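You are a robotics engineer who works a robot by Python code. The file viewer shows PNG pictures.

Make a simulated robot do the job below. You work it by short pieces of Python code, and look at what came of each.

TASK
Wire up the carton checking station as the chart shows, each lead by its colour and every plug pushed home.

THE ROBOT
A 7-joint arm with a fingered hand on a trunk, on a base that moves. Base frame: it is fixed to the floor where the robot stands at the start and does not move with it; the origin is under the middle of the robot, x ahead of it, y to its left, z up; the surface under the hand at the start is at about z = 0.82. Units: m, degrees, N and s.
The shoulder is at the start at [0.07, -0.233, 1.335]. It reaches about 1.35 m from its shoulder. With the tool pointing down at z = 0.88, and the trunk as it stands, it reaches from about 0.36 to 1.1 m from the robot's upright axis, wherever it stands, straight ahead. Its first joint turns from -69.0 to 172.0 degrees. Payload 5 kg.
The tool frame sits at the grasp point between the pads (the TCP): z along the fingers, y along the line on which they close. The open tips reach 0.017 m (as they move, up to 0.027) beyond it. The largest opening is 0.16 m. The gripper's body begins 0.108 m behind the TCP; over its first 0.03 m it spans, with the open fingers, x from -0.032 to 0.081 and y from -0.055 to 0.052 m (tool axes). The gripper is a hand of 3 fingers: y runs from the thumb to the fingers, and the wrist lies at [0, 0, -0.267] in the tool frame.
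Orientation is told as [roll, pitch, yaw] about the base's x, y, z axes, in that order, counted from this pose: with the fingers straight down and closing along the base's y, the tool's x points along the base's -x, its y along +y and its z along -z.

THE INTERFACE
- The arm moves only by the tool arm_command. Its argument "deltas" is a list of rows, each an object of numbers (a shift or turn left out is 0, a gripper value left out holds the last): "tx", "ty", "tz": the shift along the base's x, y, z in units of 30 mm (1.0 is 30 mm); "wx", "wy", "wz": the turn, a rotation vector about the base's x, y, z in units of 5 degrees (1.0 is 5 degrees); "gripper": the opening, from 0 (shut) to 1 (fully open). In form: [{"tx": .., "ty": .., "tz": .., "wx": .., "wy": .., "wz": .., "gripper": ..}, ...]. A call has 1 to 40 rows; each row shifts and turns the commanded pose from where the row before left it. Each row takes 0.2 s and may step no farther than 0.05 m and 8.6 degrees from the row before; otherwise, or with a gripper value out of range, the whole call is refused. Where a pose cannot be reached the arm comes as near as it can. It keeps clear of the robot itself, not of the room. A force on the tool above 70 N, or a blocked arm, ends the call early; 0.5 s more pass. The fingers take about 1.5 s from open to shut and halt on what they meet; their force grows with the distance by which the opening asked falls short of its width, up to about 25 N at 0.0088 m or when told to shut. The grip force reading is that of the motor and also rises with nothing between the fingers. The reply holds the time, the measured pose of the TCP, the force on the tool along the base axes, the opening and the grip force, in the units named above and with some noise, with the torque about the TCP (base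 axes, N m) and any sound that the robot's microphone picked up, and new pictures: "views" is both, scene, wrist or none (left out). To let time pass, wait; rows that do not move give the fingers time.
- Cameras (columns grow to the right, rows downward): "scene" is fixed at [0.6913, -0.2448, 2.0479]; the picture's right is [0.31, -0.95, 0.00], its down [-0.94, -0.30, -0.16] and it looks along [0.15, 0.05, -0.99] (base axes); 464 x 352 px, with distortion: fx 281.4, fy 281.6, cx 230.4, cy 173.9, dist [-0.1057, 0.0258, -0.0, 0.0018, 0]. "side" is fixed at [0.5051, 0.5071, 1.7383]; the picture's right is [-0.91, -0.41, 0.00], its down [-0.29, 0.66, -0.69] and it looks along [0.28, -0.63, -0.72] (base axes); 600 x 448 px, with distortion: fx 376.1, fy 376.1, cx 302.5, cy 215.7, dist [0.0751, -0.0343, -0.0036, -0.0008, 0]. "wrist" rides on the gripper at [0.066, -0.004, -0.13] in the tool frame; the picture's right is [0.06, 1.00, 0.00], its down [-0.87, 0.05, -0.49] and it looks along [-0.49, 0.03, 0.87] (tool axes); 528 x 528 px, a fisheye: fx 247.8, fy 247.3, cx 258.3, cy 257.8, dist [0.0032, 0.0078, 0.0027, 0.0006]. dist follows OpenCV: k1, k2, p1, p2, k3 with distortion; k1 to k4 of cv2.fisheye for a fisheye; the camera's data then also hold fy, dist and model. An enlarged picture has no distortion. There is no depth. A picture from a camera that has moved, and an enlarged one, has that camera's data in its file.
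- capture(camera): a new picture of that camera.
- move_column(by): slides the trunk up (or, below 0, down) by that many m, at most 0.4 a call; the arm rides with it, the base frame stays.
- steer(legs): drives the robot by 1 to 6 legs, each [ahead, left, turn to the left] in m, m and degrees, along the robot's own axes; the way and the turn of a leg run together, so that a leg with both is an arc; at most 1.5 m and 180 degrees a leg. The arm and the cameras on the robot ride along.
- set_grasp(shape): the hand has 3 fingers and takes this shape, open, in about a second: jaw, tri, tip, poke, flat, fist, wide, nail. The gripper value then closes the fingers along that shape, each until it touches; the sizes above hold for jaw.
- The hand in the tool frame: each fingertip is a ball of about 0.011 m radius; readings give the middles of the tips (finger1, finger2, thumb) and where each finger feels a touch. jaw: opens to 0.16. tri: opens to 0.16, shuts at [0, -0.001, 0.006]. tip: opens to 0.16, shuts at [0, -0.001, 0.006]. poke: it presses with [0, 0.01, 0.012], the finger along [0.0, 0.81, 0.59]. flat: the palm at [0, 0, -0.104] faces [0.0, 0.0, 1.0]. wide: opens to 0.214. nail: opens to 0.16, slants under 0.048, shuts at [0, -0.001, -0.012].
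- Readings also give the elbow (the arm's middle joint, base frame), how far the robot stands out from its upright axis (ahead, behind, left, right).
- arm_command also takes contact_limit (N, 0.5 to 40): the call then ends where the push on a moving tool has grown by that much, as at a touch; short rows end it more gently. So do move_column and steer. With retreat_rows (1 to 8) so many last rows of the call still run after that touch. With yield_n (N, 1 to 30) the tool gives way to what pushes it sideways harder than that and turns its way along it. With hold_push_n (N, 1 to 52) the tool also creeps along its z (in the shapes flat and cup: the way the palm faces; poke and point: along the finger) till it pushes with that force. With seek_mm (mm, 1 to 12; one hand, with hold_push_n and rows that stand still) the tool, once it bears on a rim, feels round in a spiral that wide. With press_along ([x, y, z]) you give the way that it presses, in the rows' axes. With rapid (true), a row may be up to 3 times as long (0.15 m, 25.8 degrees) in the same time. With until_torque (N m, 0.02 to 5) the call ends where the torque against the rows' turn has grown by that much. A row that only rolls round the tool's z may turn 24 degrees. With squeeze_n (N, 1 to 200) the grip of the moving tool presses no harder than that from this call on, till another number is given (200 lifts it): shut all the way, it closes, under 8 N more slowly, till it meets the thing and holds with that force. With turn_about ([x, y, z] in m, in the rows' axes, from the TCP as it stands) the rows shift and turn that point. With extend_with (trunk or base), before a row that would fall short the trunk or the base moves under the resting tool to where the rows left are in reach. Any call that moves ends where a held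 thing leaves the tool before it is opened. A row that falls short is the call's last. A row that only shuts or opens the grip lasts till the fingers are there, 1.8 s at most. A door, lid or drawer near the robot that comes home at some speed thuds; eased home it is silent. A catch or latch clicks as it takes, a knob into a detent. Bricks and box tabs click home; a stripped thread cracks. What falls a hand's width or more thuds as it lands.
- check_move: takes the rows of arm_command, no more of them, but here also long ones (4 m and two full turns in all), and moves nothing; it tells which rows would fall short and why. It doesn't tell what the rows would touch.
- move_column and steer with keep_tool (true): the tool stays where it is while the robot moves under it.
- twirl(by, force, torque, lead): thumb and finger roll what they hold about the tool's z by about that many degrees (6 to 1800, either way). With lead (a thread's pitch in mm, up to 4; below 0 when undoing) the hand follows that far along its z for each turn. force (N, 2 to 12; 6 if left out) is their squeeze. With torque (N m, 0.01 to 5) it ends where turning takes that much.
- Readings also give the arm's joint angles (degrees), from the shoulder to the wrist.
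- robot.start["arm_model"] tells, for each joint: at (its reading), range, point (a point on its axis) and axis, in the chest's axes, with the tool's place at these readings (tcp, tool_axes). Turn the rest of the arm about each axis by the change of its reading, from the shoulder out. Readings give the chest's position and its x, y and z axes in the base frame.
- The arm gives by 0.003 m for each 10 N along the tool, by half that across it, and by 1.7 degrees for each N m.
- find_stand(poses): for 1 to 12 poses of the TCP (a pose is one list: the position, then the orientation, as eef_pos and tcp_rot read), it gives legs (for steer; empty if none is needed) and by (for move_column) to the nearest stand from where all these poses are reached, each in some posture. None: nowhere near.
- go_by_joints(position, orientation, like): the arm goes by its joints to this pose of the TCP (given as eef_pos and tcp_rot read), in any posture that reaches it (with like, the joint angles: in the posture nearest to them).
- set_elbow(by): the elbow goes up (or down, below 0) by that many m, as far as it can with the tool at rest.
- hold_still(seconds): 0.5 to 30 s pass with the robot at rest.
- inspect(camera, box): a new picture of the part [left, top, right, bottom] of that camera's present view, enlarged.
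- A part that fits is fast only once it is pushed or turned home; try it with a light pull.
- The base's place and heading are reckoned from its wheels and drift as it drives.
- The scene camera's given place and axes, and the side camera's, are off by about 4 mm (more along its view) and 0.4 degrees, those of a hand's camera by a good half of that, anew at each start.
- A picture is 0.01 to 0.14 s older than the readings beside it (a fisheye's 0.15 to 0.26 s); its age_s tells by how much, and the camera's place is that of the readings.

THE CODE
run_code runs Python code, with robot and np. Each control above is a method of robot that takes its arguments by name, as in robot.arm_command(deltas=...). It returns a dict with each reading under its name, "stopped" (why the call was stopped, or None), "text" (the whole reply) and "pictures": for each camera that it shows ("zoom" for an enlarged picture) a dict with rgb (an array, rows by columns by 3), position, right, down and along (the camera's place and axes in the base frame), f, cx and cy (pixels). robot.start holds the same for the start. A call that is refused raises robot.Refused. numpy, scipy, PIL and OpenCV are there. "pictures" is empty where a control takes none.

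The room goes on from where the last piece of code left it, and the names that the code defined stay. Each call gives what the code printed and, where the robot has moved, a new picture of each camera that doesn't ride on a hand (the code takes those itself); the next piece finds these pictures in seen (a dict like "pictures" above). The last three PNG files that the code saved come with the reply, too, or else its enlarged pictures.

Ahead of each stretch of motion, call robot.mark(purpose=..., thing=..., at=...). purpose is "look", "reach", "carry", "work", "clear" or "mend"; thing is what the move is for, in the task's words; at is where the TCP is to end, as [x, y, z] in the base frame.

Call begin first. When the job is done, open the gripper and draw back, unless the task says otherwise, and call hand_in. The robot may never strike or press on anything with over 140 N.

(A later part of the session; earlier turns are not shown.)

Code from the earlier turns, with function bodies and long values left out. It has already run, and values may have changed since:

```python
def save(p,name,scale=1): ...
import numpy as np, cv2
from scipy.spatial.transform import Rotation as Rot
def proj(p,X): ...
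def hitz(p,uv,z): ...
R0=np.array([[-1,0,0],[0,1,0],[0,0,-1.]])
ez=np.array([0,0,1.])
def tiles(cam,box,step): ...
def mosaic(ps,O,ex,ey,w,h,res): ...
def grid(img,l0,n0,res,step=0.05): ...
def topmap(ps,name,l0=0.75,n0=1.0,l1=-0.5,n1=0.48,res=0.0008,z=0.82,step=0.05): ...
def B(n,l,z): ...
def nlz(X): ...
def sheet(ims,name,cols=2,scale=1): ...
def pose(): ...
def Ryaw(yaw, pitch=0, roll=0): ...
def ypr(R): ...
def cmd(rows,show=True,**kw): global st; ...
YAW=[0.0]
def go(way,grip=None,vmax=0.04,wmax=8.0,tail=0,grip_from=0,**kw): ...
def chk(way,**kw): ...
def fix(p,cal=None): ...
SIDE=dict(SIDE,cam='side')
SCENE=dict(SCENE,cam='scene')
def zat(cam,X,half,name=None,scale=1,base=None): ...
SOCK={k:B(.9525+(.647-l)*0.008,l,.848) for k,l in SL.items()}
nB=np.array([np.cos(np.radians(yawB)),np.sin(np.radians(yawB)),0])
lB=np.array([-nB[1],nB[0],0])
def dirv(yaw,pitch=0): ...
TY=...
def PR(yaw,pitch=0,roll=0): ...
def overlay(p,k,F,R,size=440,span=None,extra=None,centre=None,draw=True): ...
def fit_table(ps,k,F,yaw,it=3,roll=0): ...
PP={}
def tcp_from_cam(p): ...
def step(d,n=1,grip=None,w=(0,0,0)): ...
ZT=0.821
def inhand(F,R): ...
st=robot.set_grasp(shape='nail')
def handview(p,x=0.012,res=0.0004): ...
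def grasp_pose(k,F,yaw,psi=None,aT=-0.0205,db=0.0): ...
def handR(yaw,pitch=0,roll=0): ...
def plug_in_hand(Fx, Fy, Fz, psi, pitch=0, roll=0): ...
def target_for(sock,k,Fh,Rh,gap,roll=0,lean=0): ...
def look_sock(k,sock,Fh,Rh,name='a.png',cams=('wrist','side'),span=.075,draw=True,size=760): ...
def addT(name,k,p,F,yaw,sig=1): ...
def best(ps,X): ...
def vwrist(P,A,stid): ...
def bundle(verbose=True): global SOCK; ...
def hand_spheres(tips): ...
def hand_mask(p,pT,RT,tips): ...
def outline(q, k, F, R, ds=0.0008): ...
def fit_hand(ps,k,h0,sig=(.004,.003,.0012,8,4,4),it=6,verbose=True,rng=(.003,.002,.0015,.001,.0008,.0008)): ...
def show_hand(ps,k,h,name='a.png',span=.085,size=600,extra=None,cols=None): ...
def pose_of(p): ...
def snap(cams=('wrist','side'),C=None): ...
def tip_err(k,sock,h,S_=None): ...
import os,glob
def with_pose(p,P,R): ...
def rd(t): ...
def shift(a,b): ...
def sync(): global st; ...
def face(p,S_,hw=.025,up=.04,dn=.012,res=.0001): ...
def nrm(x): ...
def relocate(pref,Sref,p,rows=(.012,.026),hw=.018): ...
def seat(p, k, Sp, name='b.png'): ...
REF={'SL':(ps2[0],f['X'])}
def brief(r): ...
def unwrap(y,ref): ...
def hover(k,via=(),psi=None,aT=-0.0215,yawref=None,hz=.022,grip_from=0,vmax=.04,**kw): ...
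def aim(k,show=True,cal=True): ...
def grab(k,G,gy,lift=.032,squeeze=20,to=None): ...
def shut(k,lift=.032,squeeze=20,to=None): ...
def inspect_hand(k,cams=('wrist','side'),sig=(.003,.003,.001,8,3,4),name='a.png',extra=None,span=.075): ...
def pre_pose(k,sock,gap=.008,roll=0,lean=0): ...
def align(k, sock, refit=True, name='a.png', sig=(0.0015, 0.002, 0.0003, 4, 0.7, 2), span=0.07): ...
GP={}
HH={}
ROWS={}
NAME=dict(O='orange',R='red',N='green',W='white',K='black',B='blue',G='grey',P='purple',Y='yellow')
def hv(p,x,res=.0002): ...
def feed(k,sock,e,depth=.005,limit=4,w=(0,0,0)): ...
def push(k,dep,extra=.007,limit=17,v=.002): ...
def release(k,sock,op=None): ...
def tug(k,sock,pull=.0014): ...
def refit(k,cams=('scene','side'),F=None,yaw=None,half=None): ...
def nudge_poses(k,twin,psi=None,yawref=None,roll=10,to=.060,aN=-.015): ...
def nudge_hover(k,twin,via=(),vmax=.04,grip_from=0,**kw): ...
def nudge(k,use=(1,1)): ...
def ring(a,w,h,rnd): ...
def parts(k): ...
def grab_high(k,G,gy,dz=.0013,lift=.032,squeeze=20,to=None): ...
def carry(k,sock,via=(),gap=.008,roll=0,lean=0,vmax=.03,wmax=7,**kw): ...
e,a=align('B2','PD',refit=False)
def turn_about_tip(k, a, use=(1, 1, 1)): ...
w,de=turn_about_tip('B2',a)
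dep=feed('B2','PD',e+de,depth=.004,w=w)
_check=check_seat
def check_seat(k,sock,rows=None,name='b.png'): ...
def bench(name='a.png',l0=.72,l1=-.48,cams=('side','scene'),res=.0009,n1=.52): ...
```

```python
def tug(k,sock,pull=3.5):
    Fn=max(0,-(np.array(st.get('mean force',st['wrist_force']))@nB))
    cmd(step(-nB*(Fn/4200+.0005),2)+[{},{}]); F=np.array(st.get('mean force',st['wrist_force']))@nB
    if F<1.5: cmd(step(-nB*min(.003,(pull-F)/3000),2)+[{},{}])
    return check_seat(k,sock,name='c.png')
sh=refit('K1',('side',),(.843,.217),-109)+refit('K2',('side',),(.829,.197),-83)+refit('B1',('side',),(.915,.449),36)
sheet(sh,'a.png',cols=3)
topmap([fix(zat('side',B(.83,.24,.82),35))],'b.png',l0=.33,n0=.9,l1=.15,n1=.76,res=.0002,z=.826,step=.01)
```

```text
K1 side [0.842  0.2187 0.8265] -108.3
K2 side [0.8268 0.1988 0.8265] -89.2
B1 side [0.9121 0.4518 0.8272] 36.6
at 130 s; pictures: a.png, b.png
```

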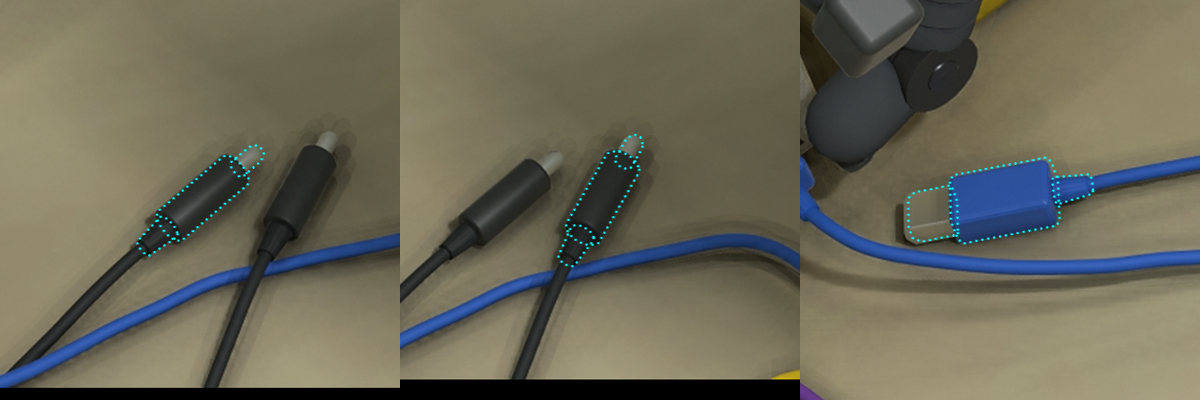

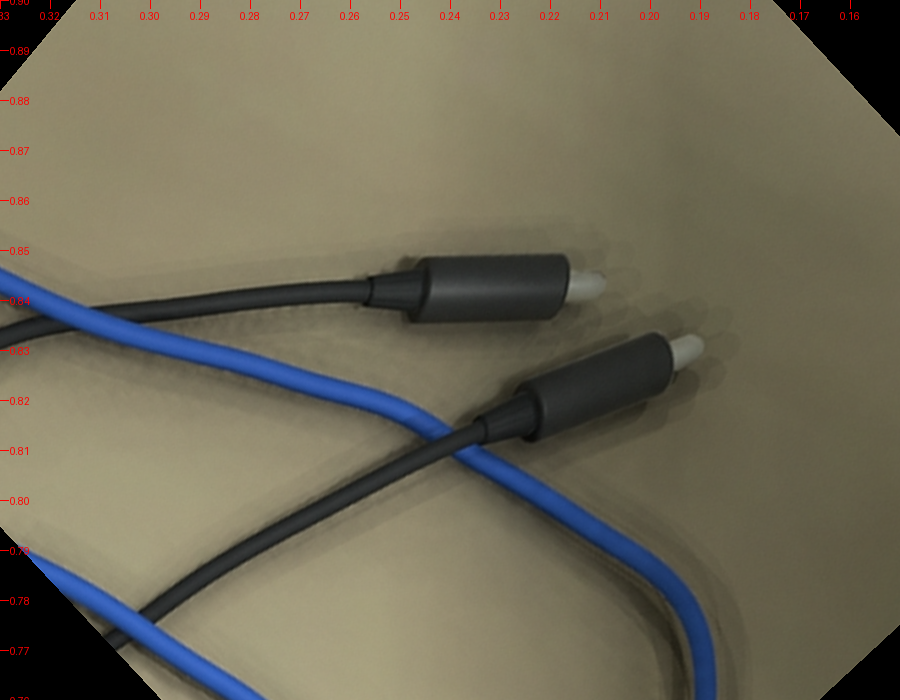

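```python
def nudge_at(k,T1,T2,side=-1,via=(),psi=None,yawref=None,roll=10,z=.0138,vmax=.04,grip_from=0,gy=None,purpose='reach'):
    F,y=PP[k]; GP[k]=(psi,-.0215); G,gy0=grasp_pose(k,F,y,*GP[k]); gy0=unwrap(gy0,YAW[0] if yawref is None else yawref); gy=gy0 if gy is None else gy
    tip=np.array([0,-.0415,-.0035]) if side<0 else np.array([-.015,.0405,-.003]); A=(gy,0,-side*roll); R=Ryaw(*A)
    P1=B(*T1,ZT+z)-R@tip; P2=B(*T2,ZT+z)-R@tip
    way=[(v[0],v[1]) if isinstance(v,tuple) else (v,(YAW[0],0,0)) for v in via]+[(P1+ez*.06,A),(P1+ez*.016,A)]
    chk(way,vmax=vmax)
    robot.mark(purpose=purpose,thing=NAME[k[0]]+' lead plug',at=G.tolist())
    go(way,grip=.06,vmax=vmax,grip_from=grip_from); sync()
    go([(P1,A)],vmax=.006,contact_limit=5)
    if st['stopped']: return False
    go([(P2,A)],vmax=.006,contact_limit=5)
    if st['stopped']: return False
    go([(G+ez*.022,(gy0,0,0))],grip=TY[k[0]]['w']+.008,vmax=.005,wmax=3,tail=2); return True
P,R=pose()
ok=nudge_at('K1',(.8245,.2335),(.797,.224),via=[P+ez*.04-nB*.012,(B(.85,.40,.93),(-45,0,0))],grip_from=2)
if ok: G,gy=aim('K1')
```

```text
14 rows; every row is in reach
t 133.4 [0.8646 0.2381 0.8547] [-101.3   -0.1   10. ] F [ 0.  -0.1 -0.1] T [0.0, 0.0, -0.01] op 0.0601 gf 0.1 elb [ 0.64 -0.13  1.35] q [77, 55, -99, 101, -66, -19, 145] 
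t 135.5 [0.8664 0.2392 0.8375] [-101.3   -0.1    9.9] F [-0.3  0.3 -0.3] T [0.0, 0.01, -0.02] op 0.0598 gf 0.0 elb [ 0.64 -0.13  1.34] q [76, 54, -99, 99, -65, -20, 144] 
t 137.3 [0.8384 0.2304 0.8379] [-101.3   -0.1    9.9] F [ 0.5  0.7 -0.3] T [0.0, 0.01, 0.0] op 0.0597 gf 0.0 elb [ 0.63 -0.15  1.34] q [75, 56, -99, 103, -65, -22, 145] 
t 139.3 [0.8402 0.2408 0.844 ] [-101.3    0.1    0. ] F [ 0.2 -0.3 -0.2] T [0.03, 0.02, -0.02] op 0.0185 gf 0.1 elb [ 0.65 -0.12  1.34] q [77, 52, -99, 96, -72, -10, 145] 
plug [0.8417 0.2247 0.8265] -109.3 moved [-6.  -0.2] hand err a,b,z [ 6.3 -0.6 22.5] yaw err 0.9
at 139 s; pictures: scene, side, a.png
```

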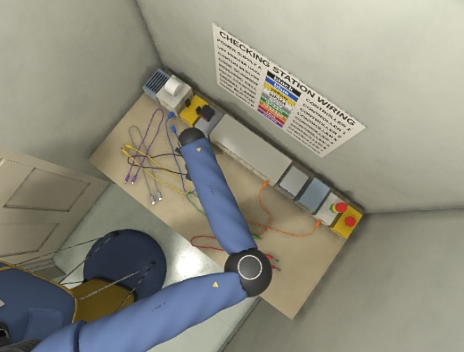

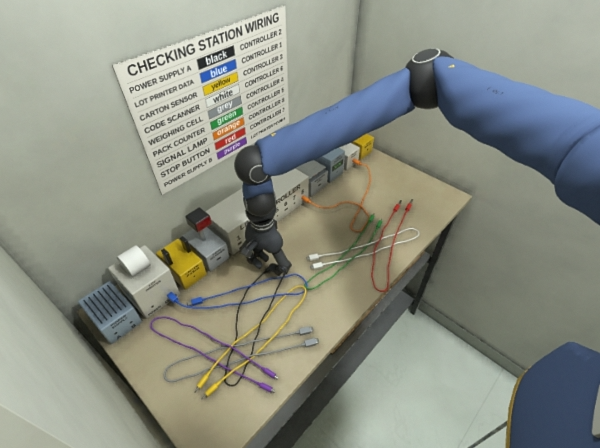

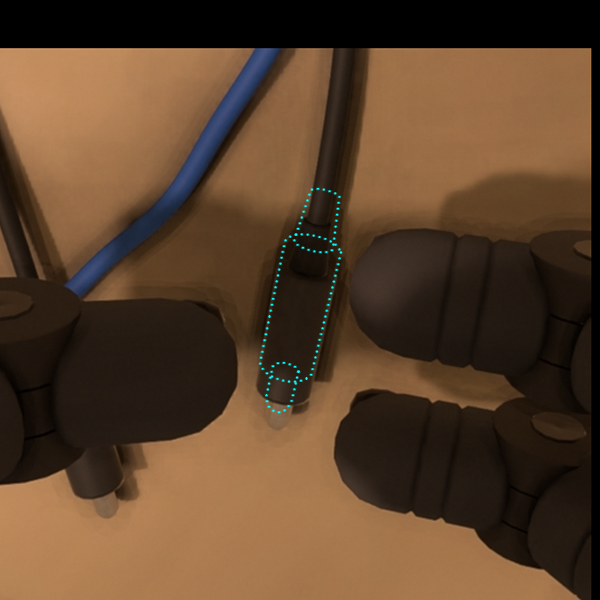

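```python
def h_from_world(F,R,pT,RT):
    a=Rot.from_matrix(R0@RT.T@R).as_euler('ZYX',degrees=True); return np.r_[(F-pT)@RT,-a[0],-a[1],a[2]]
def edge_table(q,k,F,y,sig=(.003,.003,.00003,5,.01,.01),rng=(.003,.002,.0015,.001,.0008,.0008)):
    h=fit_hand([q],k,h_from_world(F,PR(y),q['pT'],q['RT']),sig=sig,verbose=False,rng=rng); Fh,Rh=plug_in_hand(*h); R=q['RT']@Rh
    f=q['pT']+q['RT']@Fh; f[2]=F[2]; return f,float(np.degrees(np.arctan2(R[1,0],R[0,0])))
def aim(k,color=None,F=None,others=()):
    sync(); F0,y=PP[k] if F is None else F; p=zat('wrist',F0-dirv(y)*.01,95); Pp,Rp=pose_of(p); P,R=pose()
    q=with_pose(p,P,Rp); q['pT'],q['RT'],q['tips']=P,Rp,st['fingertips']; f,yy=F0,y
    if color or (color is None and k[0] not in 'KG'): f,yy=fit_table([q],k,F0,y)
    f,yy=edge_table(q,k,f,yy); PP[k]=(f,yy)
    G,gy=grasp_pose(k,f,yy,*GP[k]); e=(P-G)@PR(yy)
    print('plug',nlz(f),round(yy,1),'moved',(((f-F0)@PR(y))[:2]*1000).round(1),'hand err a,b,z',(e*1000).round(1),'yaw err',round((ypr(R)[0]-gy+180)%360-180,1))
    save(overlay(q,k,f,PR(yy),size=640,span=.135),'a.png'); aim.q=q; aim.M=overlay.M.copy()
    return G,unwrap(gy,YAW[0])
def px(u,v,z=.006):
    uv=np.linalg.solve(aim.M[:,:2],np.array([u,v])-aim.M[:,2]); return hitz(fix(aim.q),uv,ZT+z)
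PP['K1']=(B(.842,.219,ZT+.0055),-108.5)
G,gy=aim('K1')
sheet(refit('K2',('side',),(.805,.195),-90),'b.png',cols=1); print((PP['K2'][0]-G)@Ryaw(gy)*1000)
```

```text
plug [0.8422 0.2192 0.8265] -107.5 moved [-0.2  0.2] hand err a,b,z [ 0.8 -0.4 22.5] yaw err -0.9
K2 side [0.8049 0.1875 0.8265] -91.3
[-48.8482 -43.5622  -5.    ]
at 139 s; pictures: a.png, b.png
```

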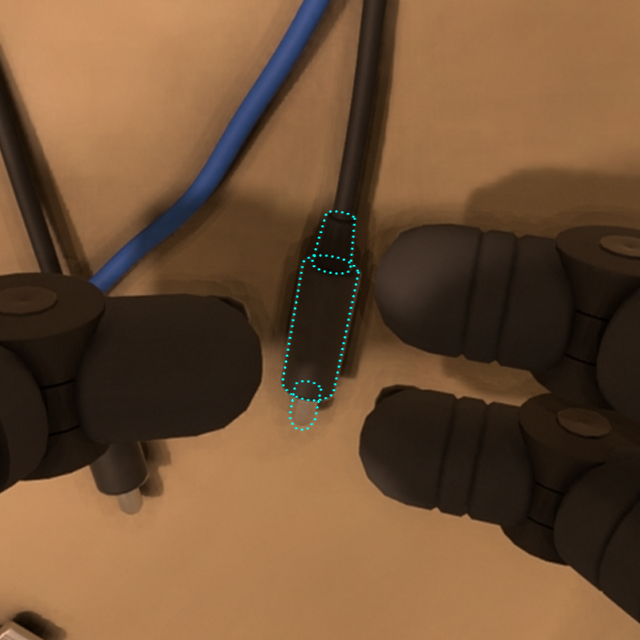

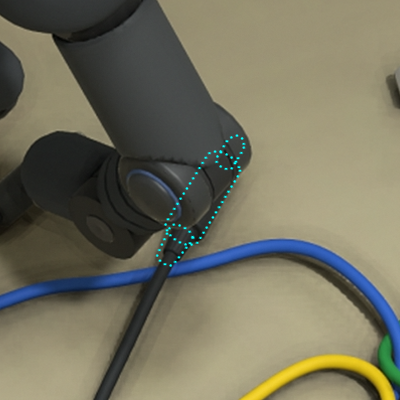

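```python
grab('K1',G,gy,to='2')
ps=inspect_hand('K1',sig=(.003,.003,.002,8,4,5))
```

```text
t 140.7 [0.8401 0.2434 0.8259] [-100.4    0.2   -0.2] F [1.1 0.4 0.1] T [-0.01, 0.02, -0.01] op 0.0185 gf 0.1 elb [ 0.65 -0.11  1.34] q [76, 51, -99, 95, -70, -11, 143] 
t 141.8 [0.842  0.2425 0.8208] [-100.4    0.2   -0.2] F [-0. -0.  0.] T [0.01, -0.02, 0.02] op 0.0185 gf 0.1 elb [ 0.65 -0.11  1.33] q [75, 51, -99, 94, -70, -11, 142] 
t 143.6 [0.8415 0.2427 0.8209] [-100.4    0.2   -0.1] F [0.5 0.4 2.4] T [0.02, 0.01, 0.0] op 0.003 gf 5.1 elb [ 0.65 -0.11  1.33] q [75, 51, -99, 94, -70, -11, 142]  touch: [[0.0153, 0.0028, -0.0058], [-0.0129, 0.0036, -0.0067], [-0.0016, -0.0055, -0.007]]
t 144.4 [0.8402 0.2408 0.8367] [-100.4    0.2   -0.1] F [ 0.2 -0.7  0.2] T [0.05, -0.02, -0.01] op 0.0028 gf 5.0 elb [ 0.65 -0.11  1.34] q [76, 52, -98, 96, -71, -10, 143]  touch: [[0.0136, 0.003, -0.0042], [-0.0121, 0.0029, -0.0066], [-0.0023, -0.0059, -0.0064]]
t 145.5 [0.8402 0.2418 0.8502] [-100.4    0.2   -0.1] F [ 0.2 -0.5  0.5] T [0.01, 0.05, -0.02] op 0.0 gf 19.7 elb [ 0.65 -0.12  1.35] q [77, 52, -98, 96, -73, -10, 144]  touch: [[0.0106, 0.0027, -0.0026], [-0.0123, 0.0043, -0.0051], [-0.0034, -0.0055, -0.0037]]
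[[0.0147, 0.009, -0.0108], [-0.0154, 0.011, -0.0102], [0.0003, -0.014, -0.0132]]
hand fit F [-23.8  -2.7  -4.2] psi,pitch,roll [ 3.7 -1.2  0. ] tip [-33.3  -3.3  -4. ] +- [0.3 0.1 0.5] [0.4 1.2 0. ]
at 145 s; pictures: scene, side, a.png
```

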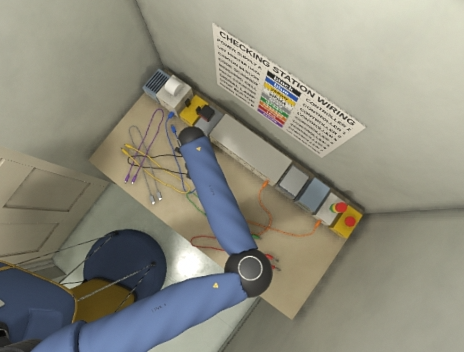

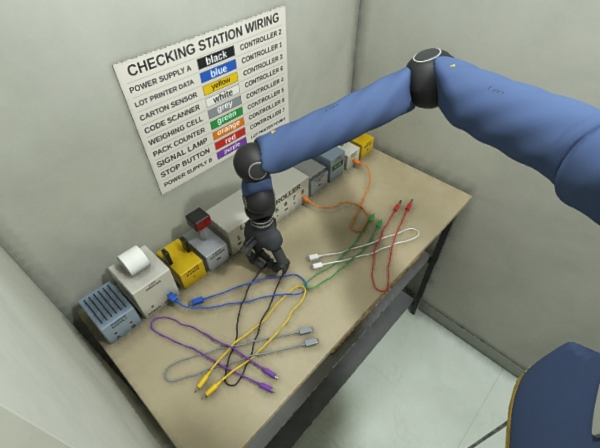

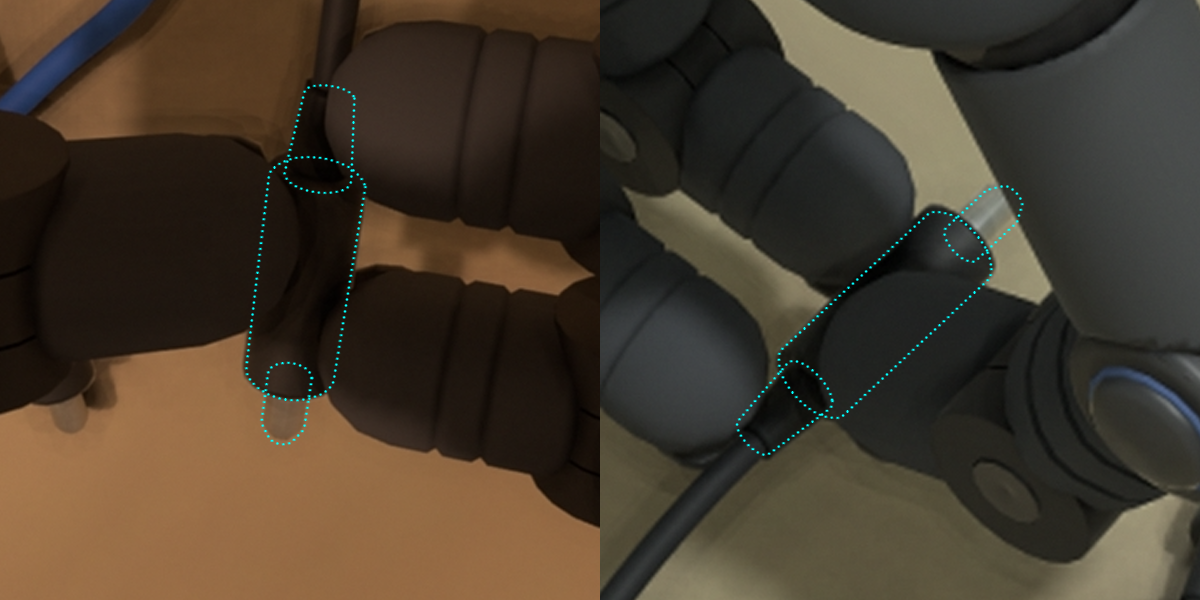

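```python
e,a=carry('K1','2',via=[(B(.865,.222,.858),(-55,0,0))],vmax=.02,lean=-.5)
```

```text
to [0.9197 0.2026 0.8483] [-15.5  -0.7  -0. ]
t 149.0 [0.9187 0.2017 0.8482] [-15.4  -1.   -0.1] F [ 0.4 -0.2 -1. ] T [-0.05, 0.03, -0.03] op 0.0 gf 20.0 elb [ 0.67 -0.1   1.38] q [84, 50, -108, 86, -67, -4, 51]  touch: [[0.0097, 0.0031, -0.0017], [-0.0122, 0.0043, -0.0039], [-0.0043, -0.0052, -0.0038]]
hand fit F [-23.6  -2.8  -4.2] psi,pitch,roll [ 3.7 -1.3  0. ] tip [-33.   -3.4  -4. ] +- [0.3 0.1 0.3] [0.3 0.7 0. ]
socket seen off by [-0.   0.1 -0.8] size [6.6 6.4]
tip-socket n,l,z [-8.7 -0.6  0.8] yaw,pitch,roll 0.0 -0.3 -0.0
at 149 s; pictures: scene, side, a.png
```

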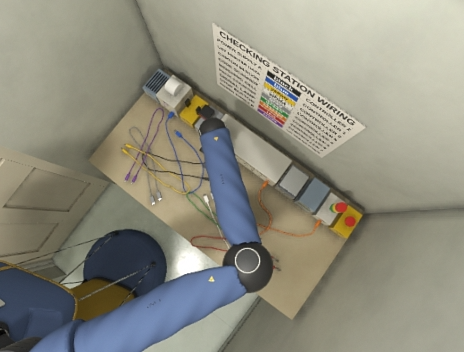

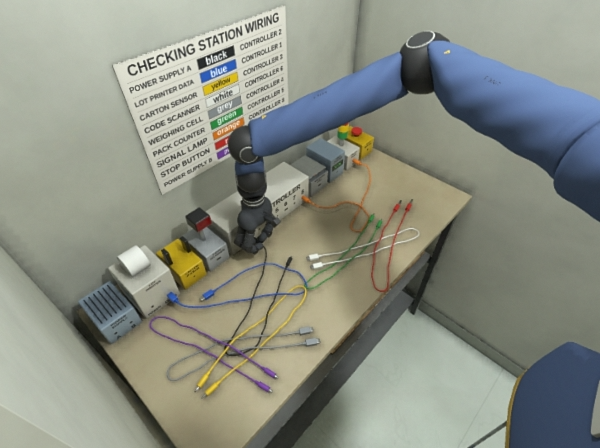

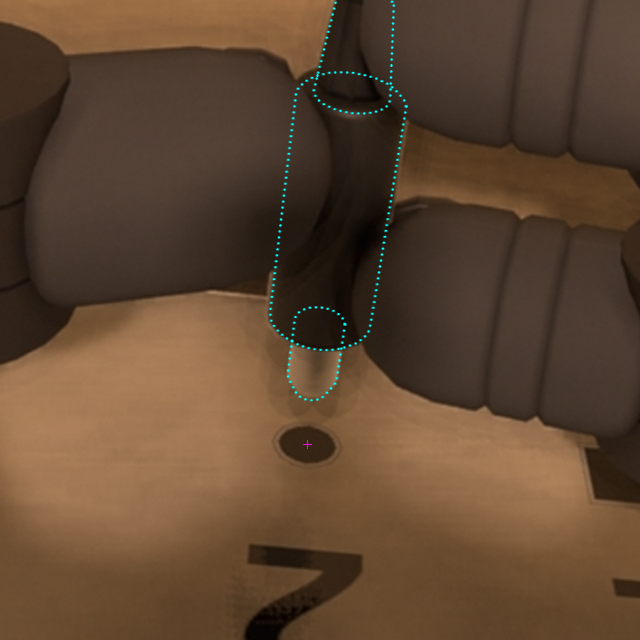

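```python
def plug_in(k,sock,e,a=None,use=(0,0,0),depth=.004,extra=.006):
    w=(0,0,0)
    if a is not None and any(use): w,de=turn_about_tip(k,a,use); e=e+de
    dep=feed(k,sock,e,depth=depth,w=w)
    if st['stopped'] and dep<.0018:
        zat('wrist',SOCK[sock]-nB*.008,70,'b.png',1.2); print('blocked'); return False
    cmd([dict(gripper=0.0)],squeeze_n=25,show=False); push(k,dep,extra=extra,v=.0015 if TY[k[0]]['pl']<.02 else .002); snapd='snap' in st['text']
    g=check_seat(k,sock); return snapd
ok=plug_in('K1','2',e); print(ok)
```

```text
t 150.8 [0.9303 0.2041 0.8476] [-15.4  -0.9   0. ] F [-4.1 -0.8 -1.2] T [0.05, 0.0, -0.05] op 0.0002 gf 20.2 elb [ 0.66 -0.09  1.38] q [83, 50, -107, 84, -67, -3, 50]  touch: [[0.011, 0.0022, -0.0035], [-0.0113, 0.0035, -0.0029], [-0.0039, -0.0063, -0.0034]]
depth mm 3.5
t 153.8 [0.9387 0.2027 0.847 ] [-15.2  -1.1  -0.1] F [-18.1  -1.    0.2] T [-0.02, -0.1, 0.08] op 0.0002 gf 25.2 elb [ 0.67 -0.09  1.38] q [83, 49, -107, 82, -67, -3, 49]  touch: [[0.0114, 0.0017, -0.0025], [-0.0137, 0.005, -0.0052], [-0.0045, -0.0059, -0.0045]] heard: snap
hand depth mm 11.5
match 0.86 gap mm -0.8
True
at 154 s; pictures: scene, side, b.png
```

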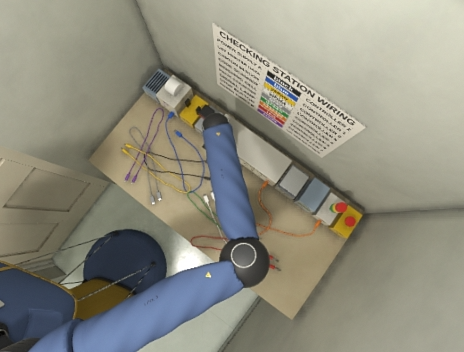

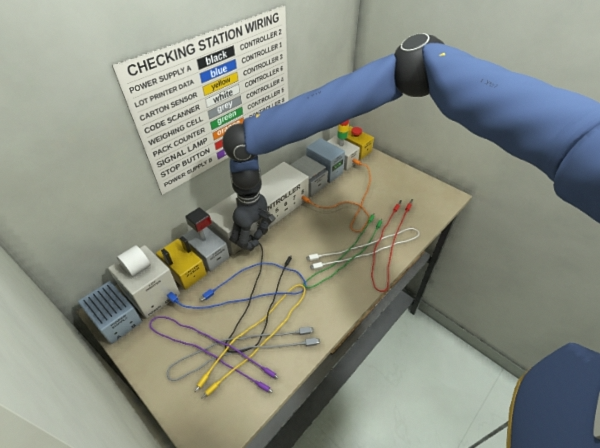

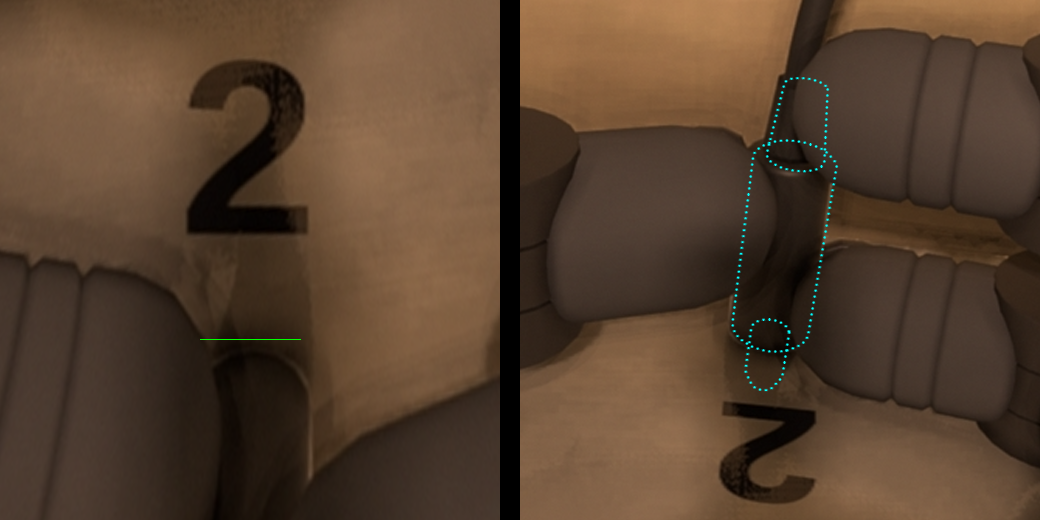

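```python
tug('K1','2'); release('K1','2'); os.remove('c.png')
bench(l0=.72,l1=-.1,cams=('side',),res=.0006)
```

```text
t 154.7 [0.9385 0.2027 0.847 ] [-15.2  -1.1  -0.2] F [-5.6 -1.7 -0.6] T [-0.01, -0.01, 0.05] op 0.0002 gf 24.9 elb [ 0.67 -0.09  1.38] q [84, 49, -108, 83, -66, -3, 49]  touch: [[0.0107, 0.002, -0.0027], [-0.0147, 0.0049, -0.0042], [-0.0042, -0.0057, -0.0043]]
t 155.6 [0.938  0.2037 0.8478] [-15.3  -1.1  -0.1] F [ 6.1 -1.2 -1.2] T [0.01, 0.07, 0.01] op 0.0002 gf 24.5 elb [ 0.67 -0.09  1.38] q [84, 49, -108, 83, -66, -3, 50]  touch: [[0.0117, 0.002, -0.0029], [-0.0125, 0.0045, -0.0045], [-0.0047, -0.0059, -0.0044]]
match 0.86 gap mm 0.3
t 157.8 [0.9381 0.2033 0.8479] [-15.4  -1.    0. ] F [-0.1 -0.  -0.2] T [-0.01, -0.02, 0.03] op 0.0178 gf 0.0 elb [ 0.67 -0.09  1.39] q [84, 49, -108, 83, -66, -3, 49]  touch: [-, [-0.0251, 0.0194, -0.0113], -]
at 158 s; pictures: scene, side, a.png
```

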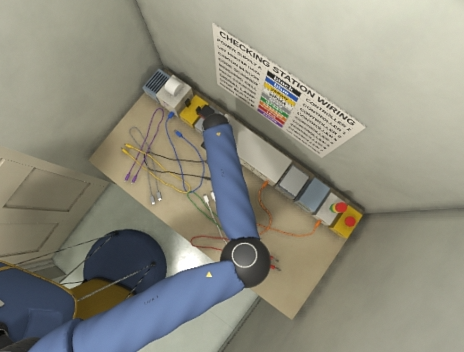

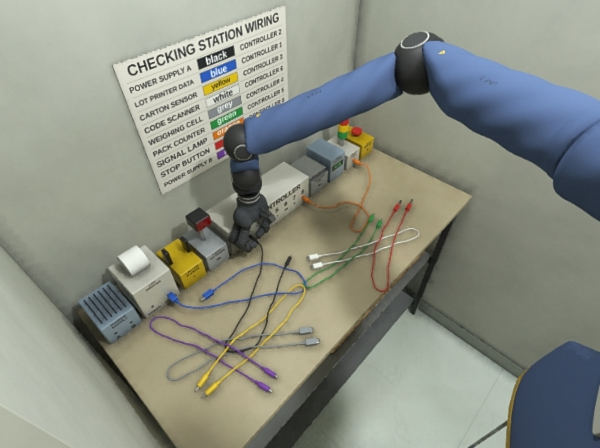

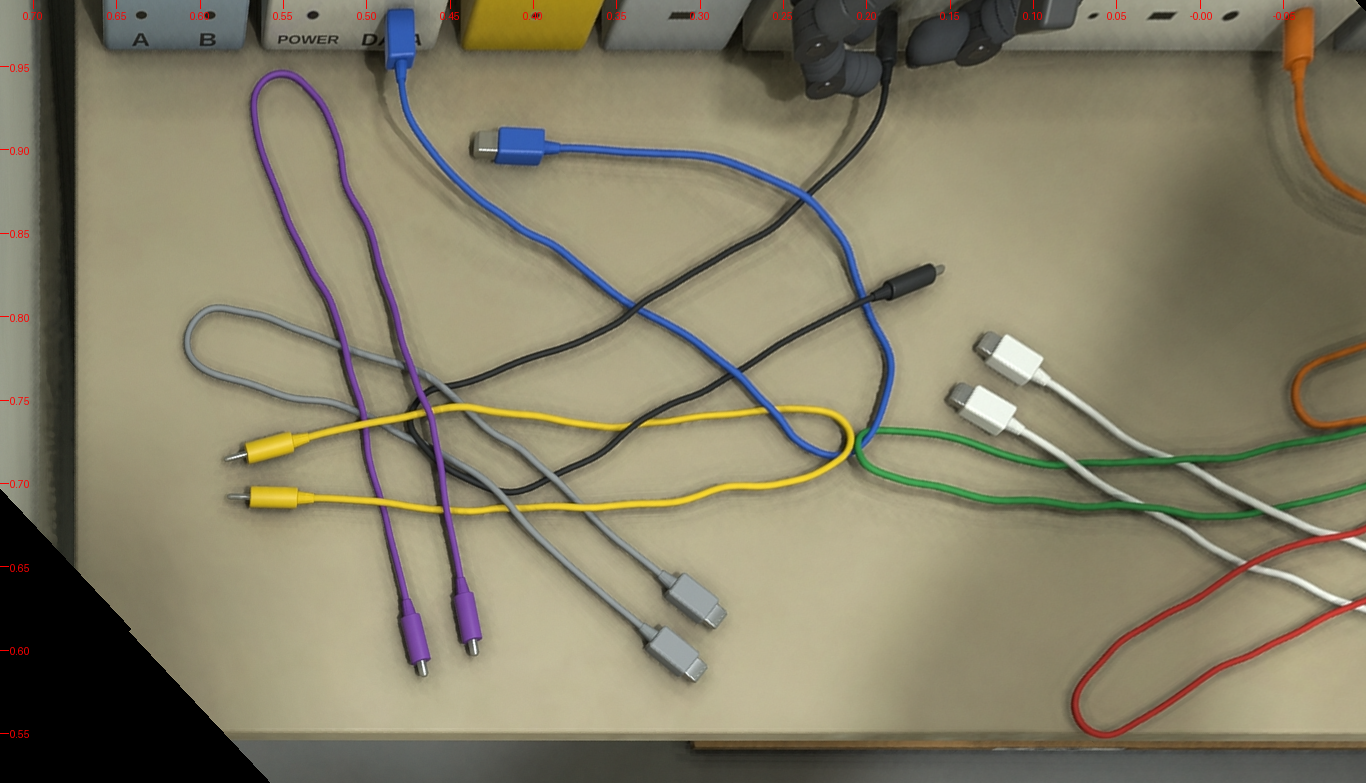

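```python
sh=refit('B1',('side',),(.902,.421),70)
P,R=pose(); A=(-19,-20,0); tip=np.array([.015,.013,-.012]); Rr=Ryaw(*A)
T1=B(.9165,.352,ZT+.0135); P1=T1-Rr@tip; print(nlz(P1),nlz(P1+Rr@np.array([-.015,.013,-.012])))
robot.mark(purpose='reach',thing='blue lead, to draw its plug clear of the devices',at=P1.tolist())
way=[(P+ez*.035-nB*.012,(YAW[0],0,0)),(P1+ez*.055,A),(P1+ez*.012,A)]; chk(way,vmax=.03)
go(way,grip=.004,grip_from=2,vmax=.03); sync()
go([(P1-ez*.002,A)],vmax=.004,contact_limit=1.8); sync(); print(nlz(pose()[0]+pose()[1]@np.array(st['fingertips'][0])))
zat('wrist',T1,110,'a.png',1.3)
```

```text
B1 side [0.9015 0.4224 0.8272] 68.4
[0.9347 0.3391 0.8284] [0.9447 0.3521 0.8448]
8 rows; every row is in reach
t 160.0 [0.9333 0.3399 0.8391] [-19.1 -19.9   0.2] F [ 0.3  0.1 -0.1] T [0.01, 0.01, -0.04] op 0.0035 gf 0.0 elb [ 0.69 -0.04  1.36] q [81, 43, -108, 93, -59, -26, 66] 
t 161.6 [0.9352 0.3376 0.828 ] [-19.  -20.   -0.1] F [ 0.3 -0.5  0.4] T [0.05, 0.01, 0.02] op 0.0035 gf 0.0 elb [ 0.69 -0.03  1.35] q [80, 42, -108, 92, -58, -27, 66] 
[0.9181 0.3496 0.8337]
at 162 s; pictures: scene, side, a.png
```

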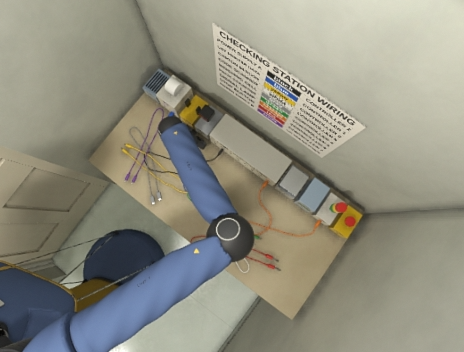

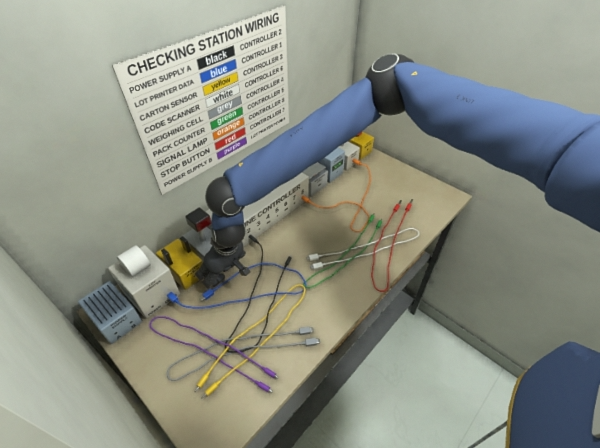

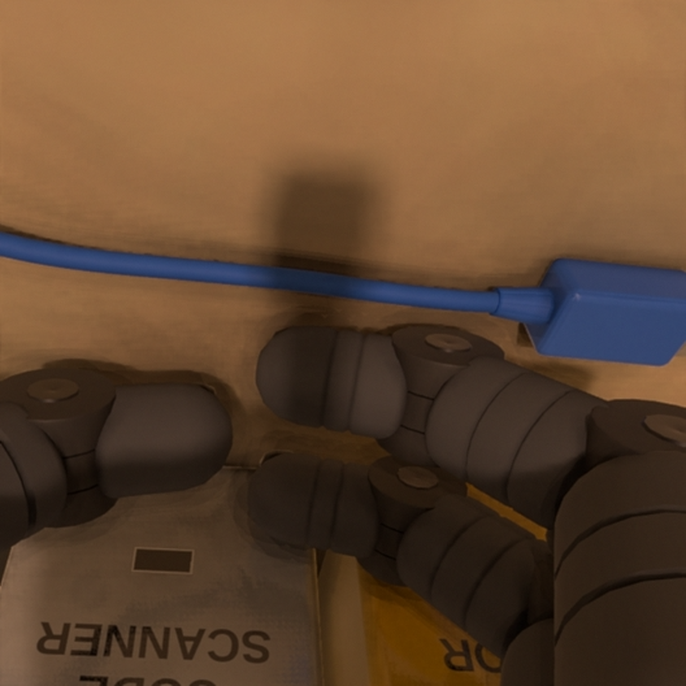

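```python
robot.mark(purpose='work',thing='blue lead, to draw its plug clear of the devices',at=(pose()[0]-nB*.06).tolist())
cmd(step(-nB*.004-ez*.0012,1)+step(-nB*.056-lB*.008,8),contact_limit=6)
bench(l0=.6,l1=.1,cams=('side',),res=.0005,n1=.68)
```

```text
t 164.5 [0.875  0.3315 0.8288] [-19.1 -20.2  -0.2] F [-0.1  0.3  0.1] T [0.01, -0.03, -0.03] op 0.0036 gf 0.0 elb [ 0.68 -0.05  1.35] q [80, 45, -108, 100, -60, -31, 71]
at 164 s; pictures: scene, side, a.png
```

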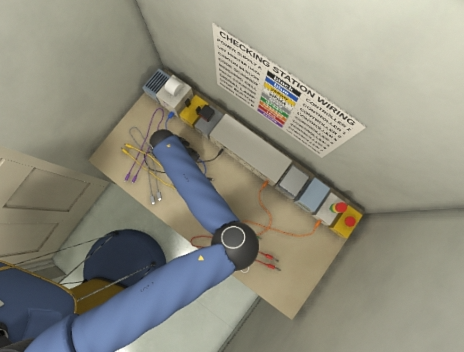

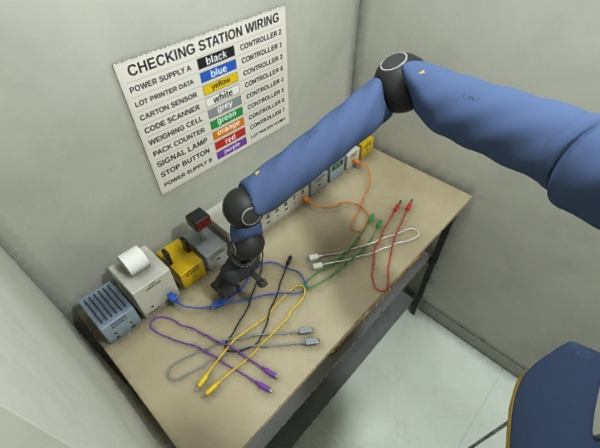

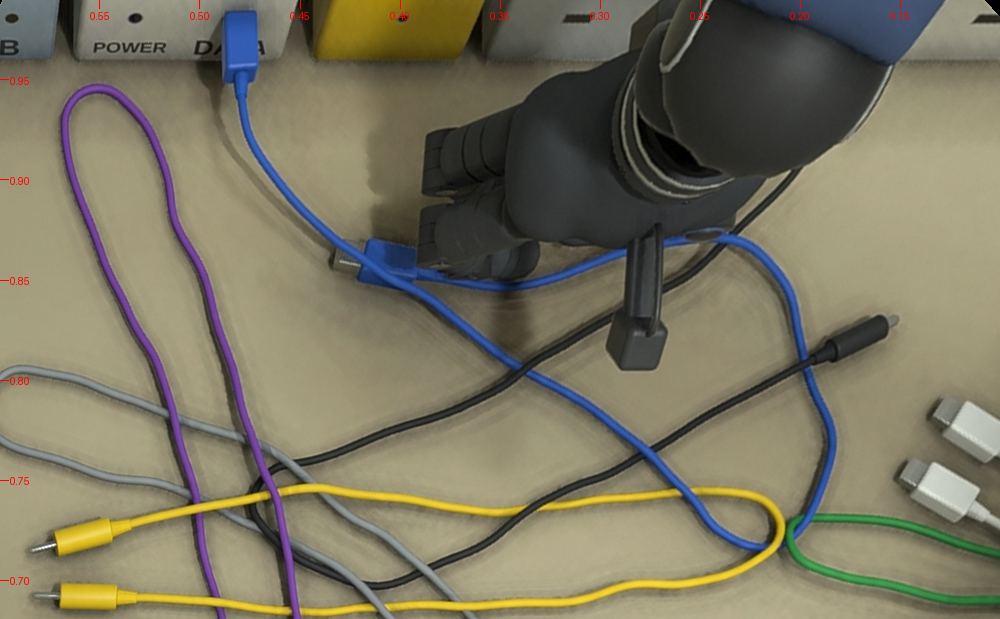

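```python
pw=zat('wrist',B(.855,.41,.826),90,'a.png',1.5); pside=zat('side',B(.855,.41,.826),30,'b.png',1.5)
sh=refit('B1',('wrist',),(.861,.42),62)
```

```text
B1 wrist [0.8584 0.4185 0.8272] 55.8
at 164 s; pictures: a.png, b.png
```

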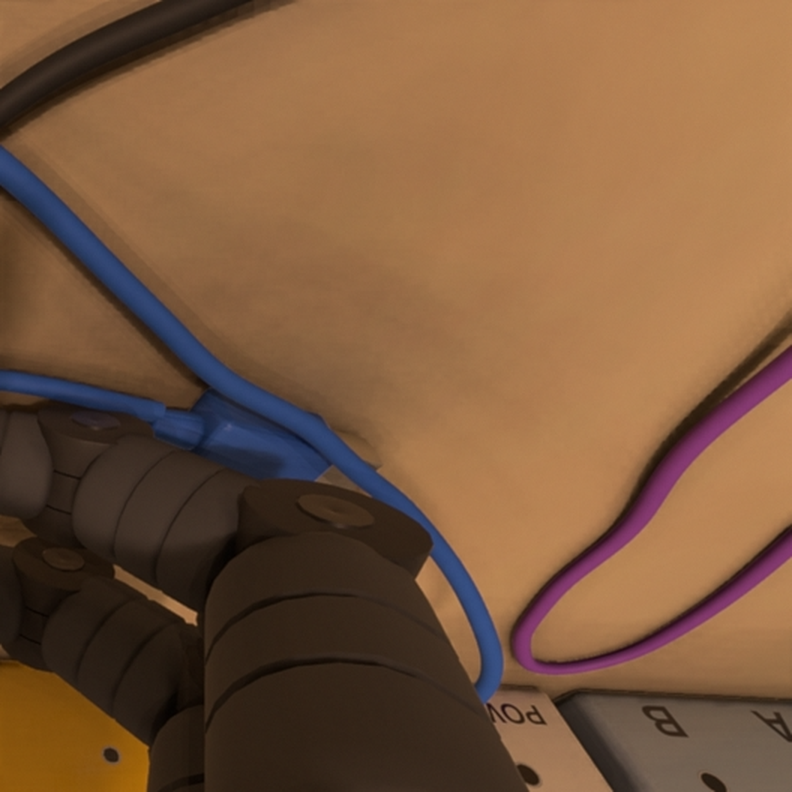

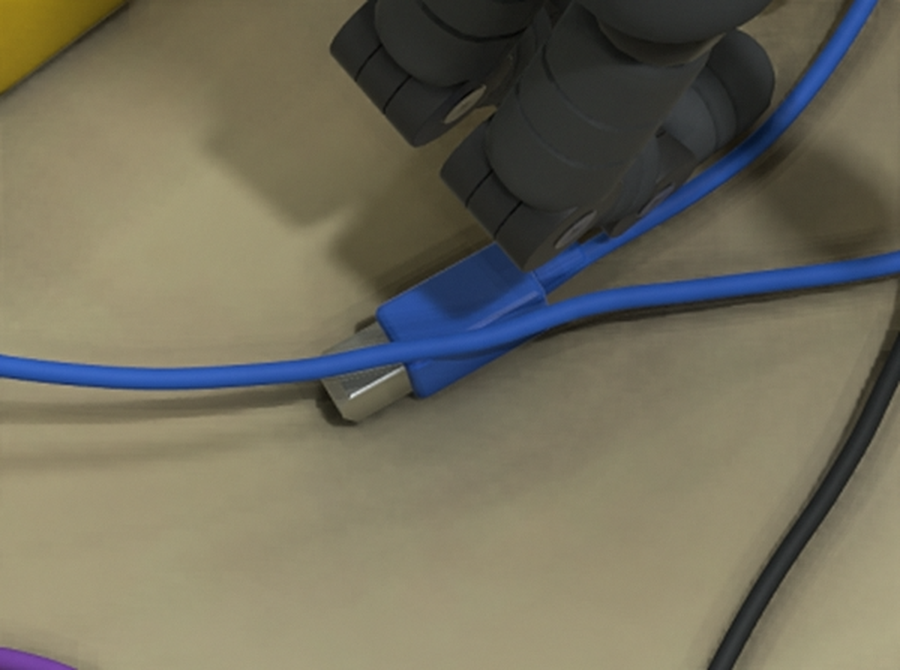

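```python
sheet(refit('K2',('side',),(.83,.16),-82),'b.png',cols=1)
P,R=pose()
hover('K2',via=[(P+ez*.04+nB*.004,(-19,-15,0))],aT=-.0232,vmax=.035)
G,gy=aim('K2')
bench('b.png',l0=.6,l1=.1,cams=('side',),res=.0005,n1=.68)
```

```text
K2 side [0.8261 0.1603 0.8265] -83.7
t 167.0 [0.8129 0.1824 0.8393] [-76.8   0.4   0.2] F [-0.6  0.3 -0.9] T [-0.02, -0.03, 0.01] op 0.0176 gf 0.0 elb [ 0.62 -0.17  1.36] q [77, 58, -101, 101, -69, -11, 118] 
plug [0.827  0.1601 0.8265] -81.8 moved [0.5 0.7] hand err a,b,z [-1.1 -1.3 18.5] yaw err -2.0
at 167 s; pictures: scene, side, a.png, b.png
```

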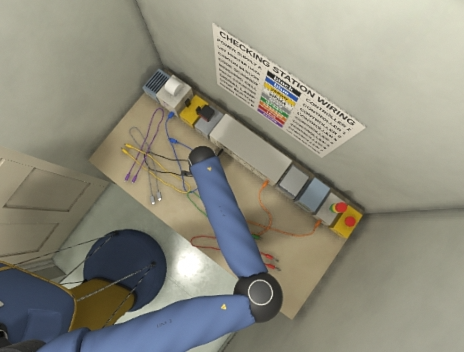

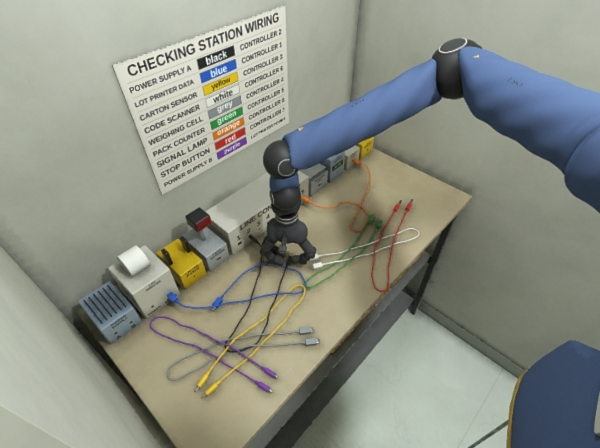

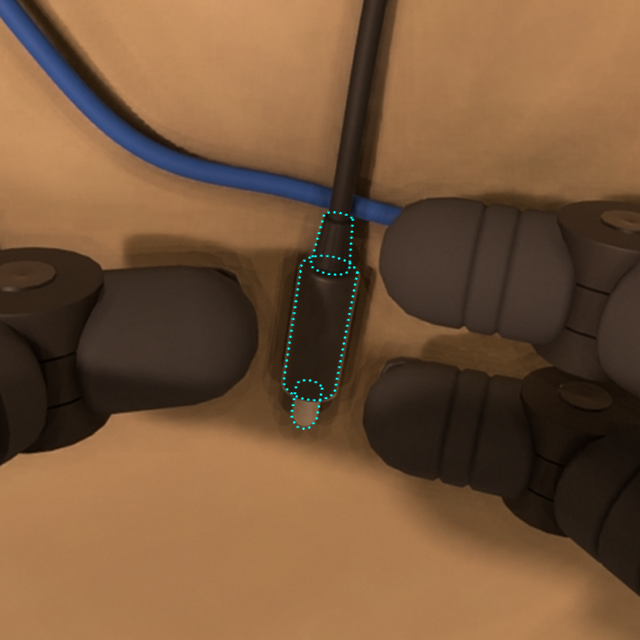

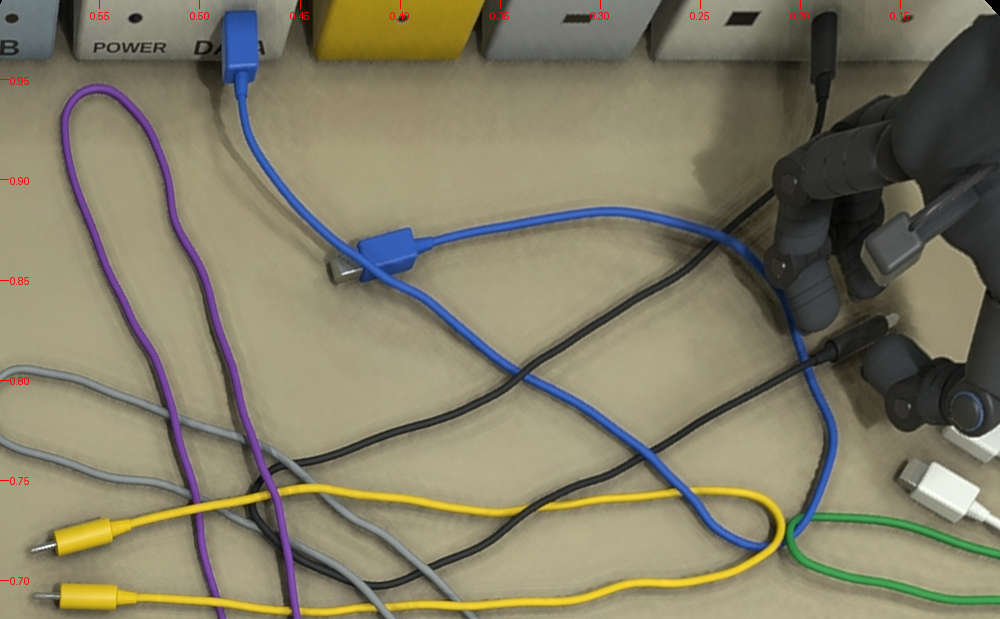

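```python
def grab_slide(k,G,gy,off,lift=.032,squeeze=20,to=None):
    off=PR(PP[k][1])@np.array([off[0],off[1],0])
    go([(G+off+ez*.012,(gy,0,0)),(G+off+ez*.0005,(gy,0,0))],vmax=.006,contact_limit=4); sync()
    go([(G+ez*(pose()[0][2]-G[2])*.5,(gy,0,0))],vmax=.004,contact_limit=6)
    if st['stopped']: return
    cmd([{}]*2,hold_push_n=3); shut(k,lift,squeeze,to)
grab_slide('K2',G,gy,(.0115,0),to='A')
ps=inspect_hand('K2',sig=(.003,.003,.002,8,4,5))
```

```text
t 168.6 [0.8223 0.1716 0.8218] [-75.    0.1   0.1] F [-0.9 -0.1 -0.4] T [-0.03, 0.03, 0.01] op 0.0176 gf 0.1 elb [ 0.62 -0.16  1.35] q [76, 58, -102, 98, -68, -11, 114] 
t 169.9 [0.8143 0.18   0.8226] [-74.3   0.1   0. ] F [-0.5 -0.5 -0.4] T [0.03, 0.0, 0.01] op 0.0176 gf 0.0 elb [ 0.62 -0.16  1.35] q [76, 57, -101, 99, -68, -12, 115] 
t 170.6 [0.814  0.1791 0.8204] [-74.3   0.1   0. ] F [0.5 0.4 0.1] T [-0.01, -0.03, -0.02] op 0.0176 gf 0.0 elb [ 0.62 -0.16  1.35] q [76, 57, -101, 99, -68, -12, 114] 
t 172.4 [0.8154 0.1812 0.8207] [-74.3   0.1   0.1] F [0.4 0.6 2.1] T [0.0, 0.01, -0.09] op 0.0037 gf 4.8 elb [ 0.62 -0.16  1.35] q [76, 57, -101, 99, -68, -12, 114]  touch: [[0.0142, 0.0041, -0.0071], [-0.0141, 0.0035, -0.0085], [-0.0008, -0.0056, -0.0078]]
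t 173.4 [0.8129 0.1791 0.8347] [-74.3   0.1   0.1] F [0.4 0.3 0.2] T [-0.02, 0.02, 0.01] op 0.003 gf 5.4 elb [ 0.62 -0.16  1.35] q [76, 58, -101, 100, -69, -11, 115]  touch: [[0.0118, 0.003, -0.004], [-0.0134, 0.0035, -0.0053], [-0.0032, -0.0059, -0.0059]]
t 174.3 [0.8137 0.1783 0.8505] [-74.3   0.1   0. ] F [-0.9 -0.  -1. ] T [0.02, -0.02, -0.02] op 0.0018 gf 17.2 elb [ 0.62 -0.17  1.36] q [77, 58, -100, 101, -70, -11, 116]  touch: [[0.0096, 0.0035, -0.0033], [-0.0117, 0.0033, -0.0049], [-0.0047, -0.0059, -0.004]]
[[0.0148, 0.0112, -0.0117], [-0.0153, 0.0119, -0.0113], [-0.0002, -0.0144, -0.013]]
hand fit F [-24.8  -2.1  -4.1] psi,pitch,roll [ 3.7 -2.9  0. ] tip [-34.3  -2.7  -3.6] +- [0.7 0.1 0.9] [0.3 1.4 0. ]
at 174 s; pictures: scene, side, a.png
```

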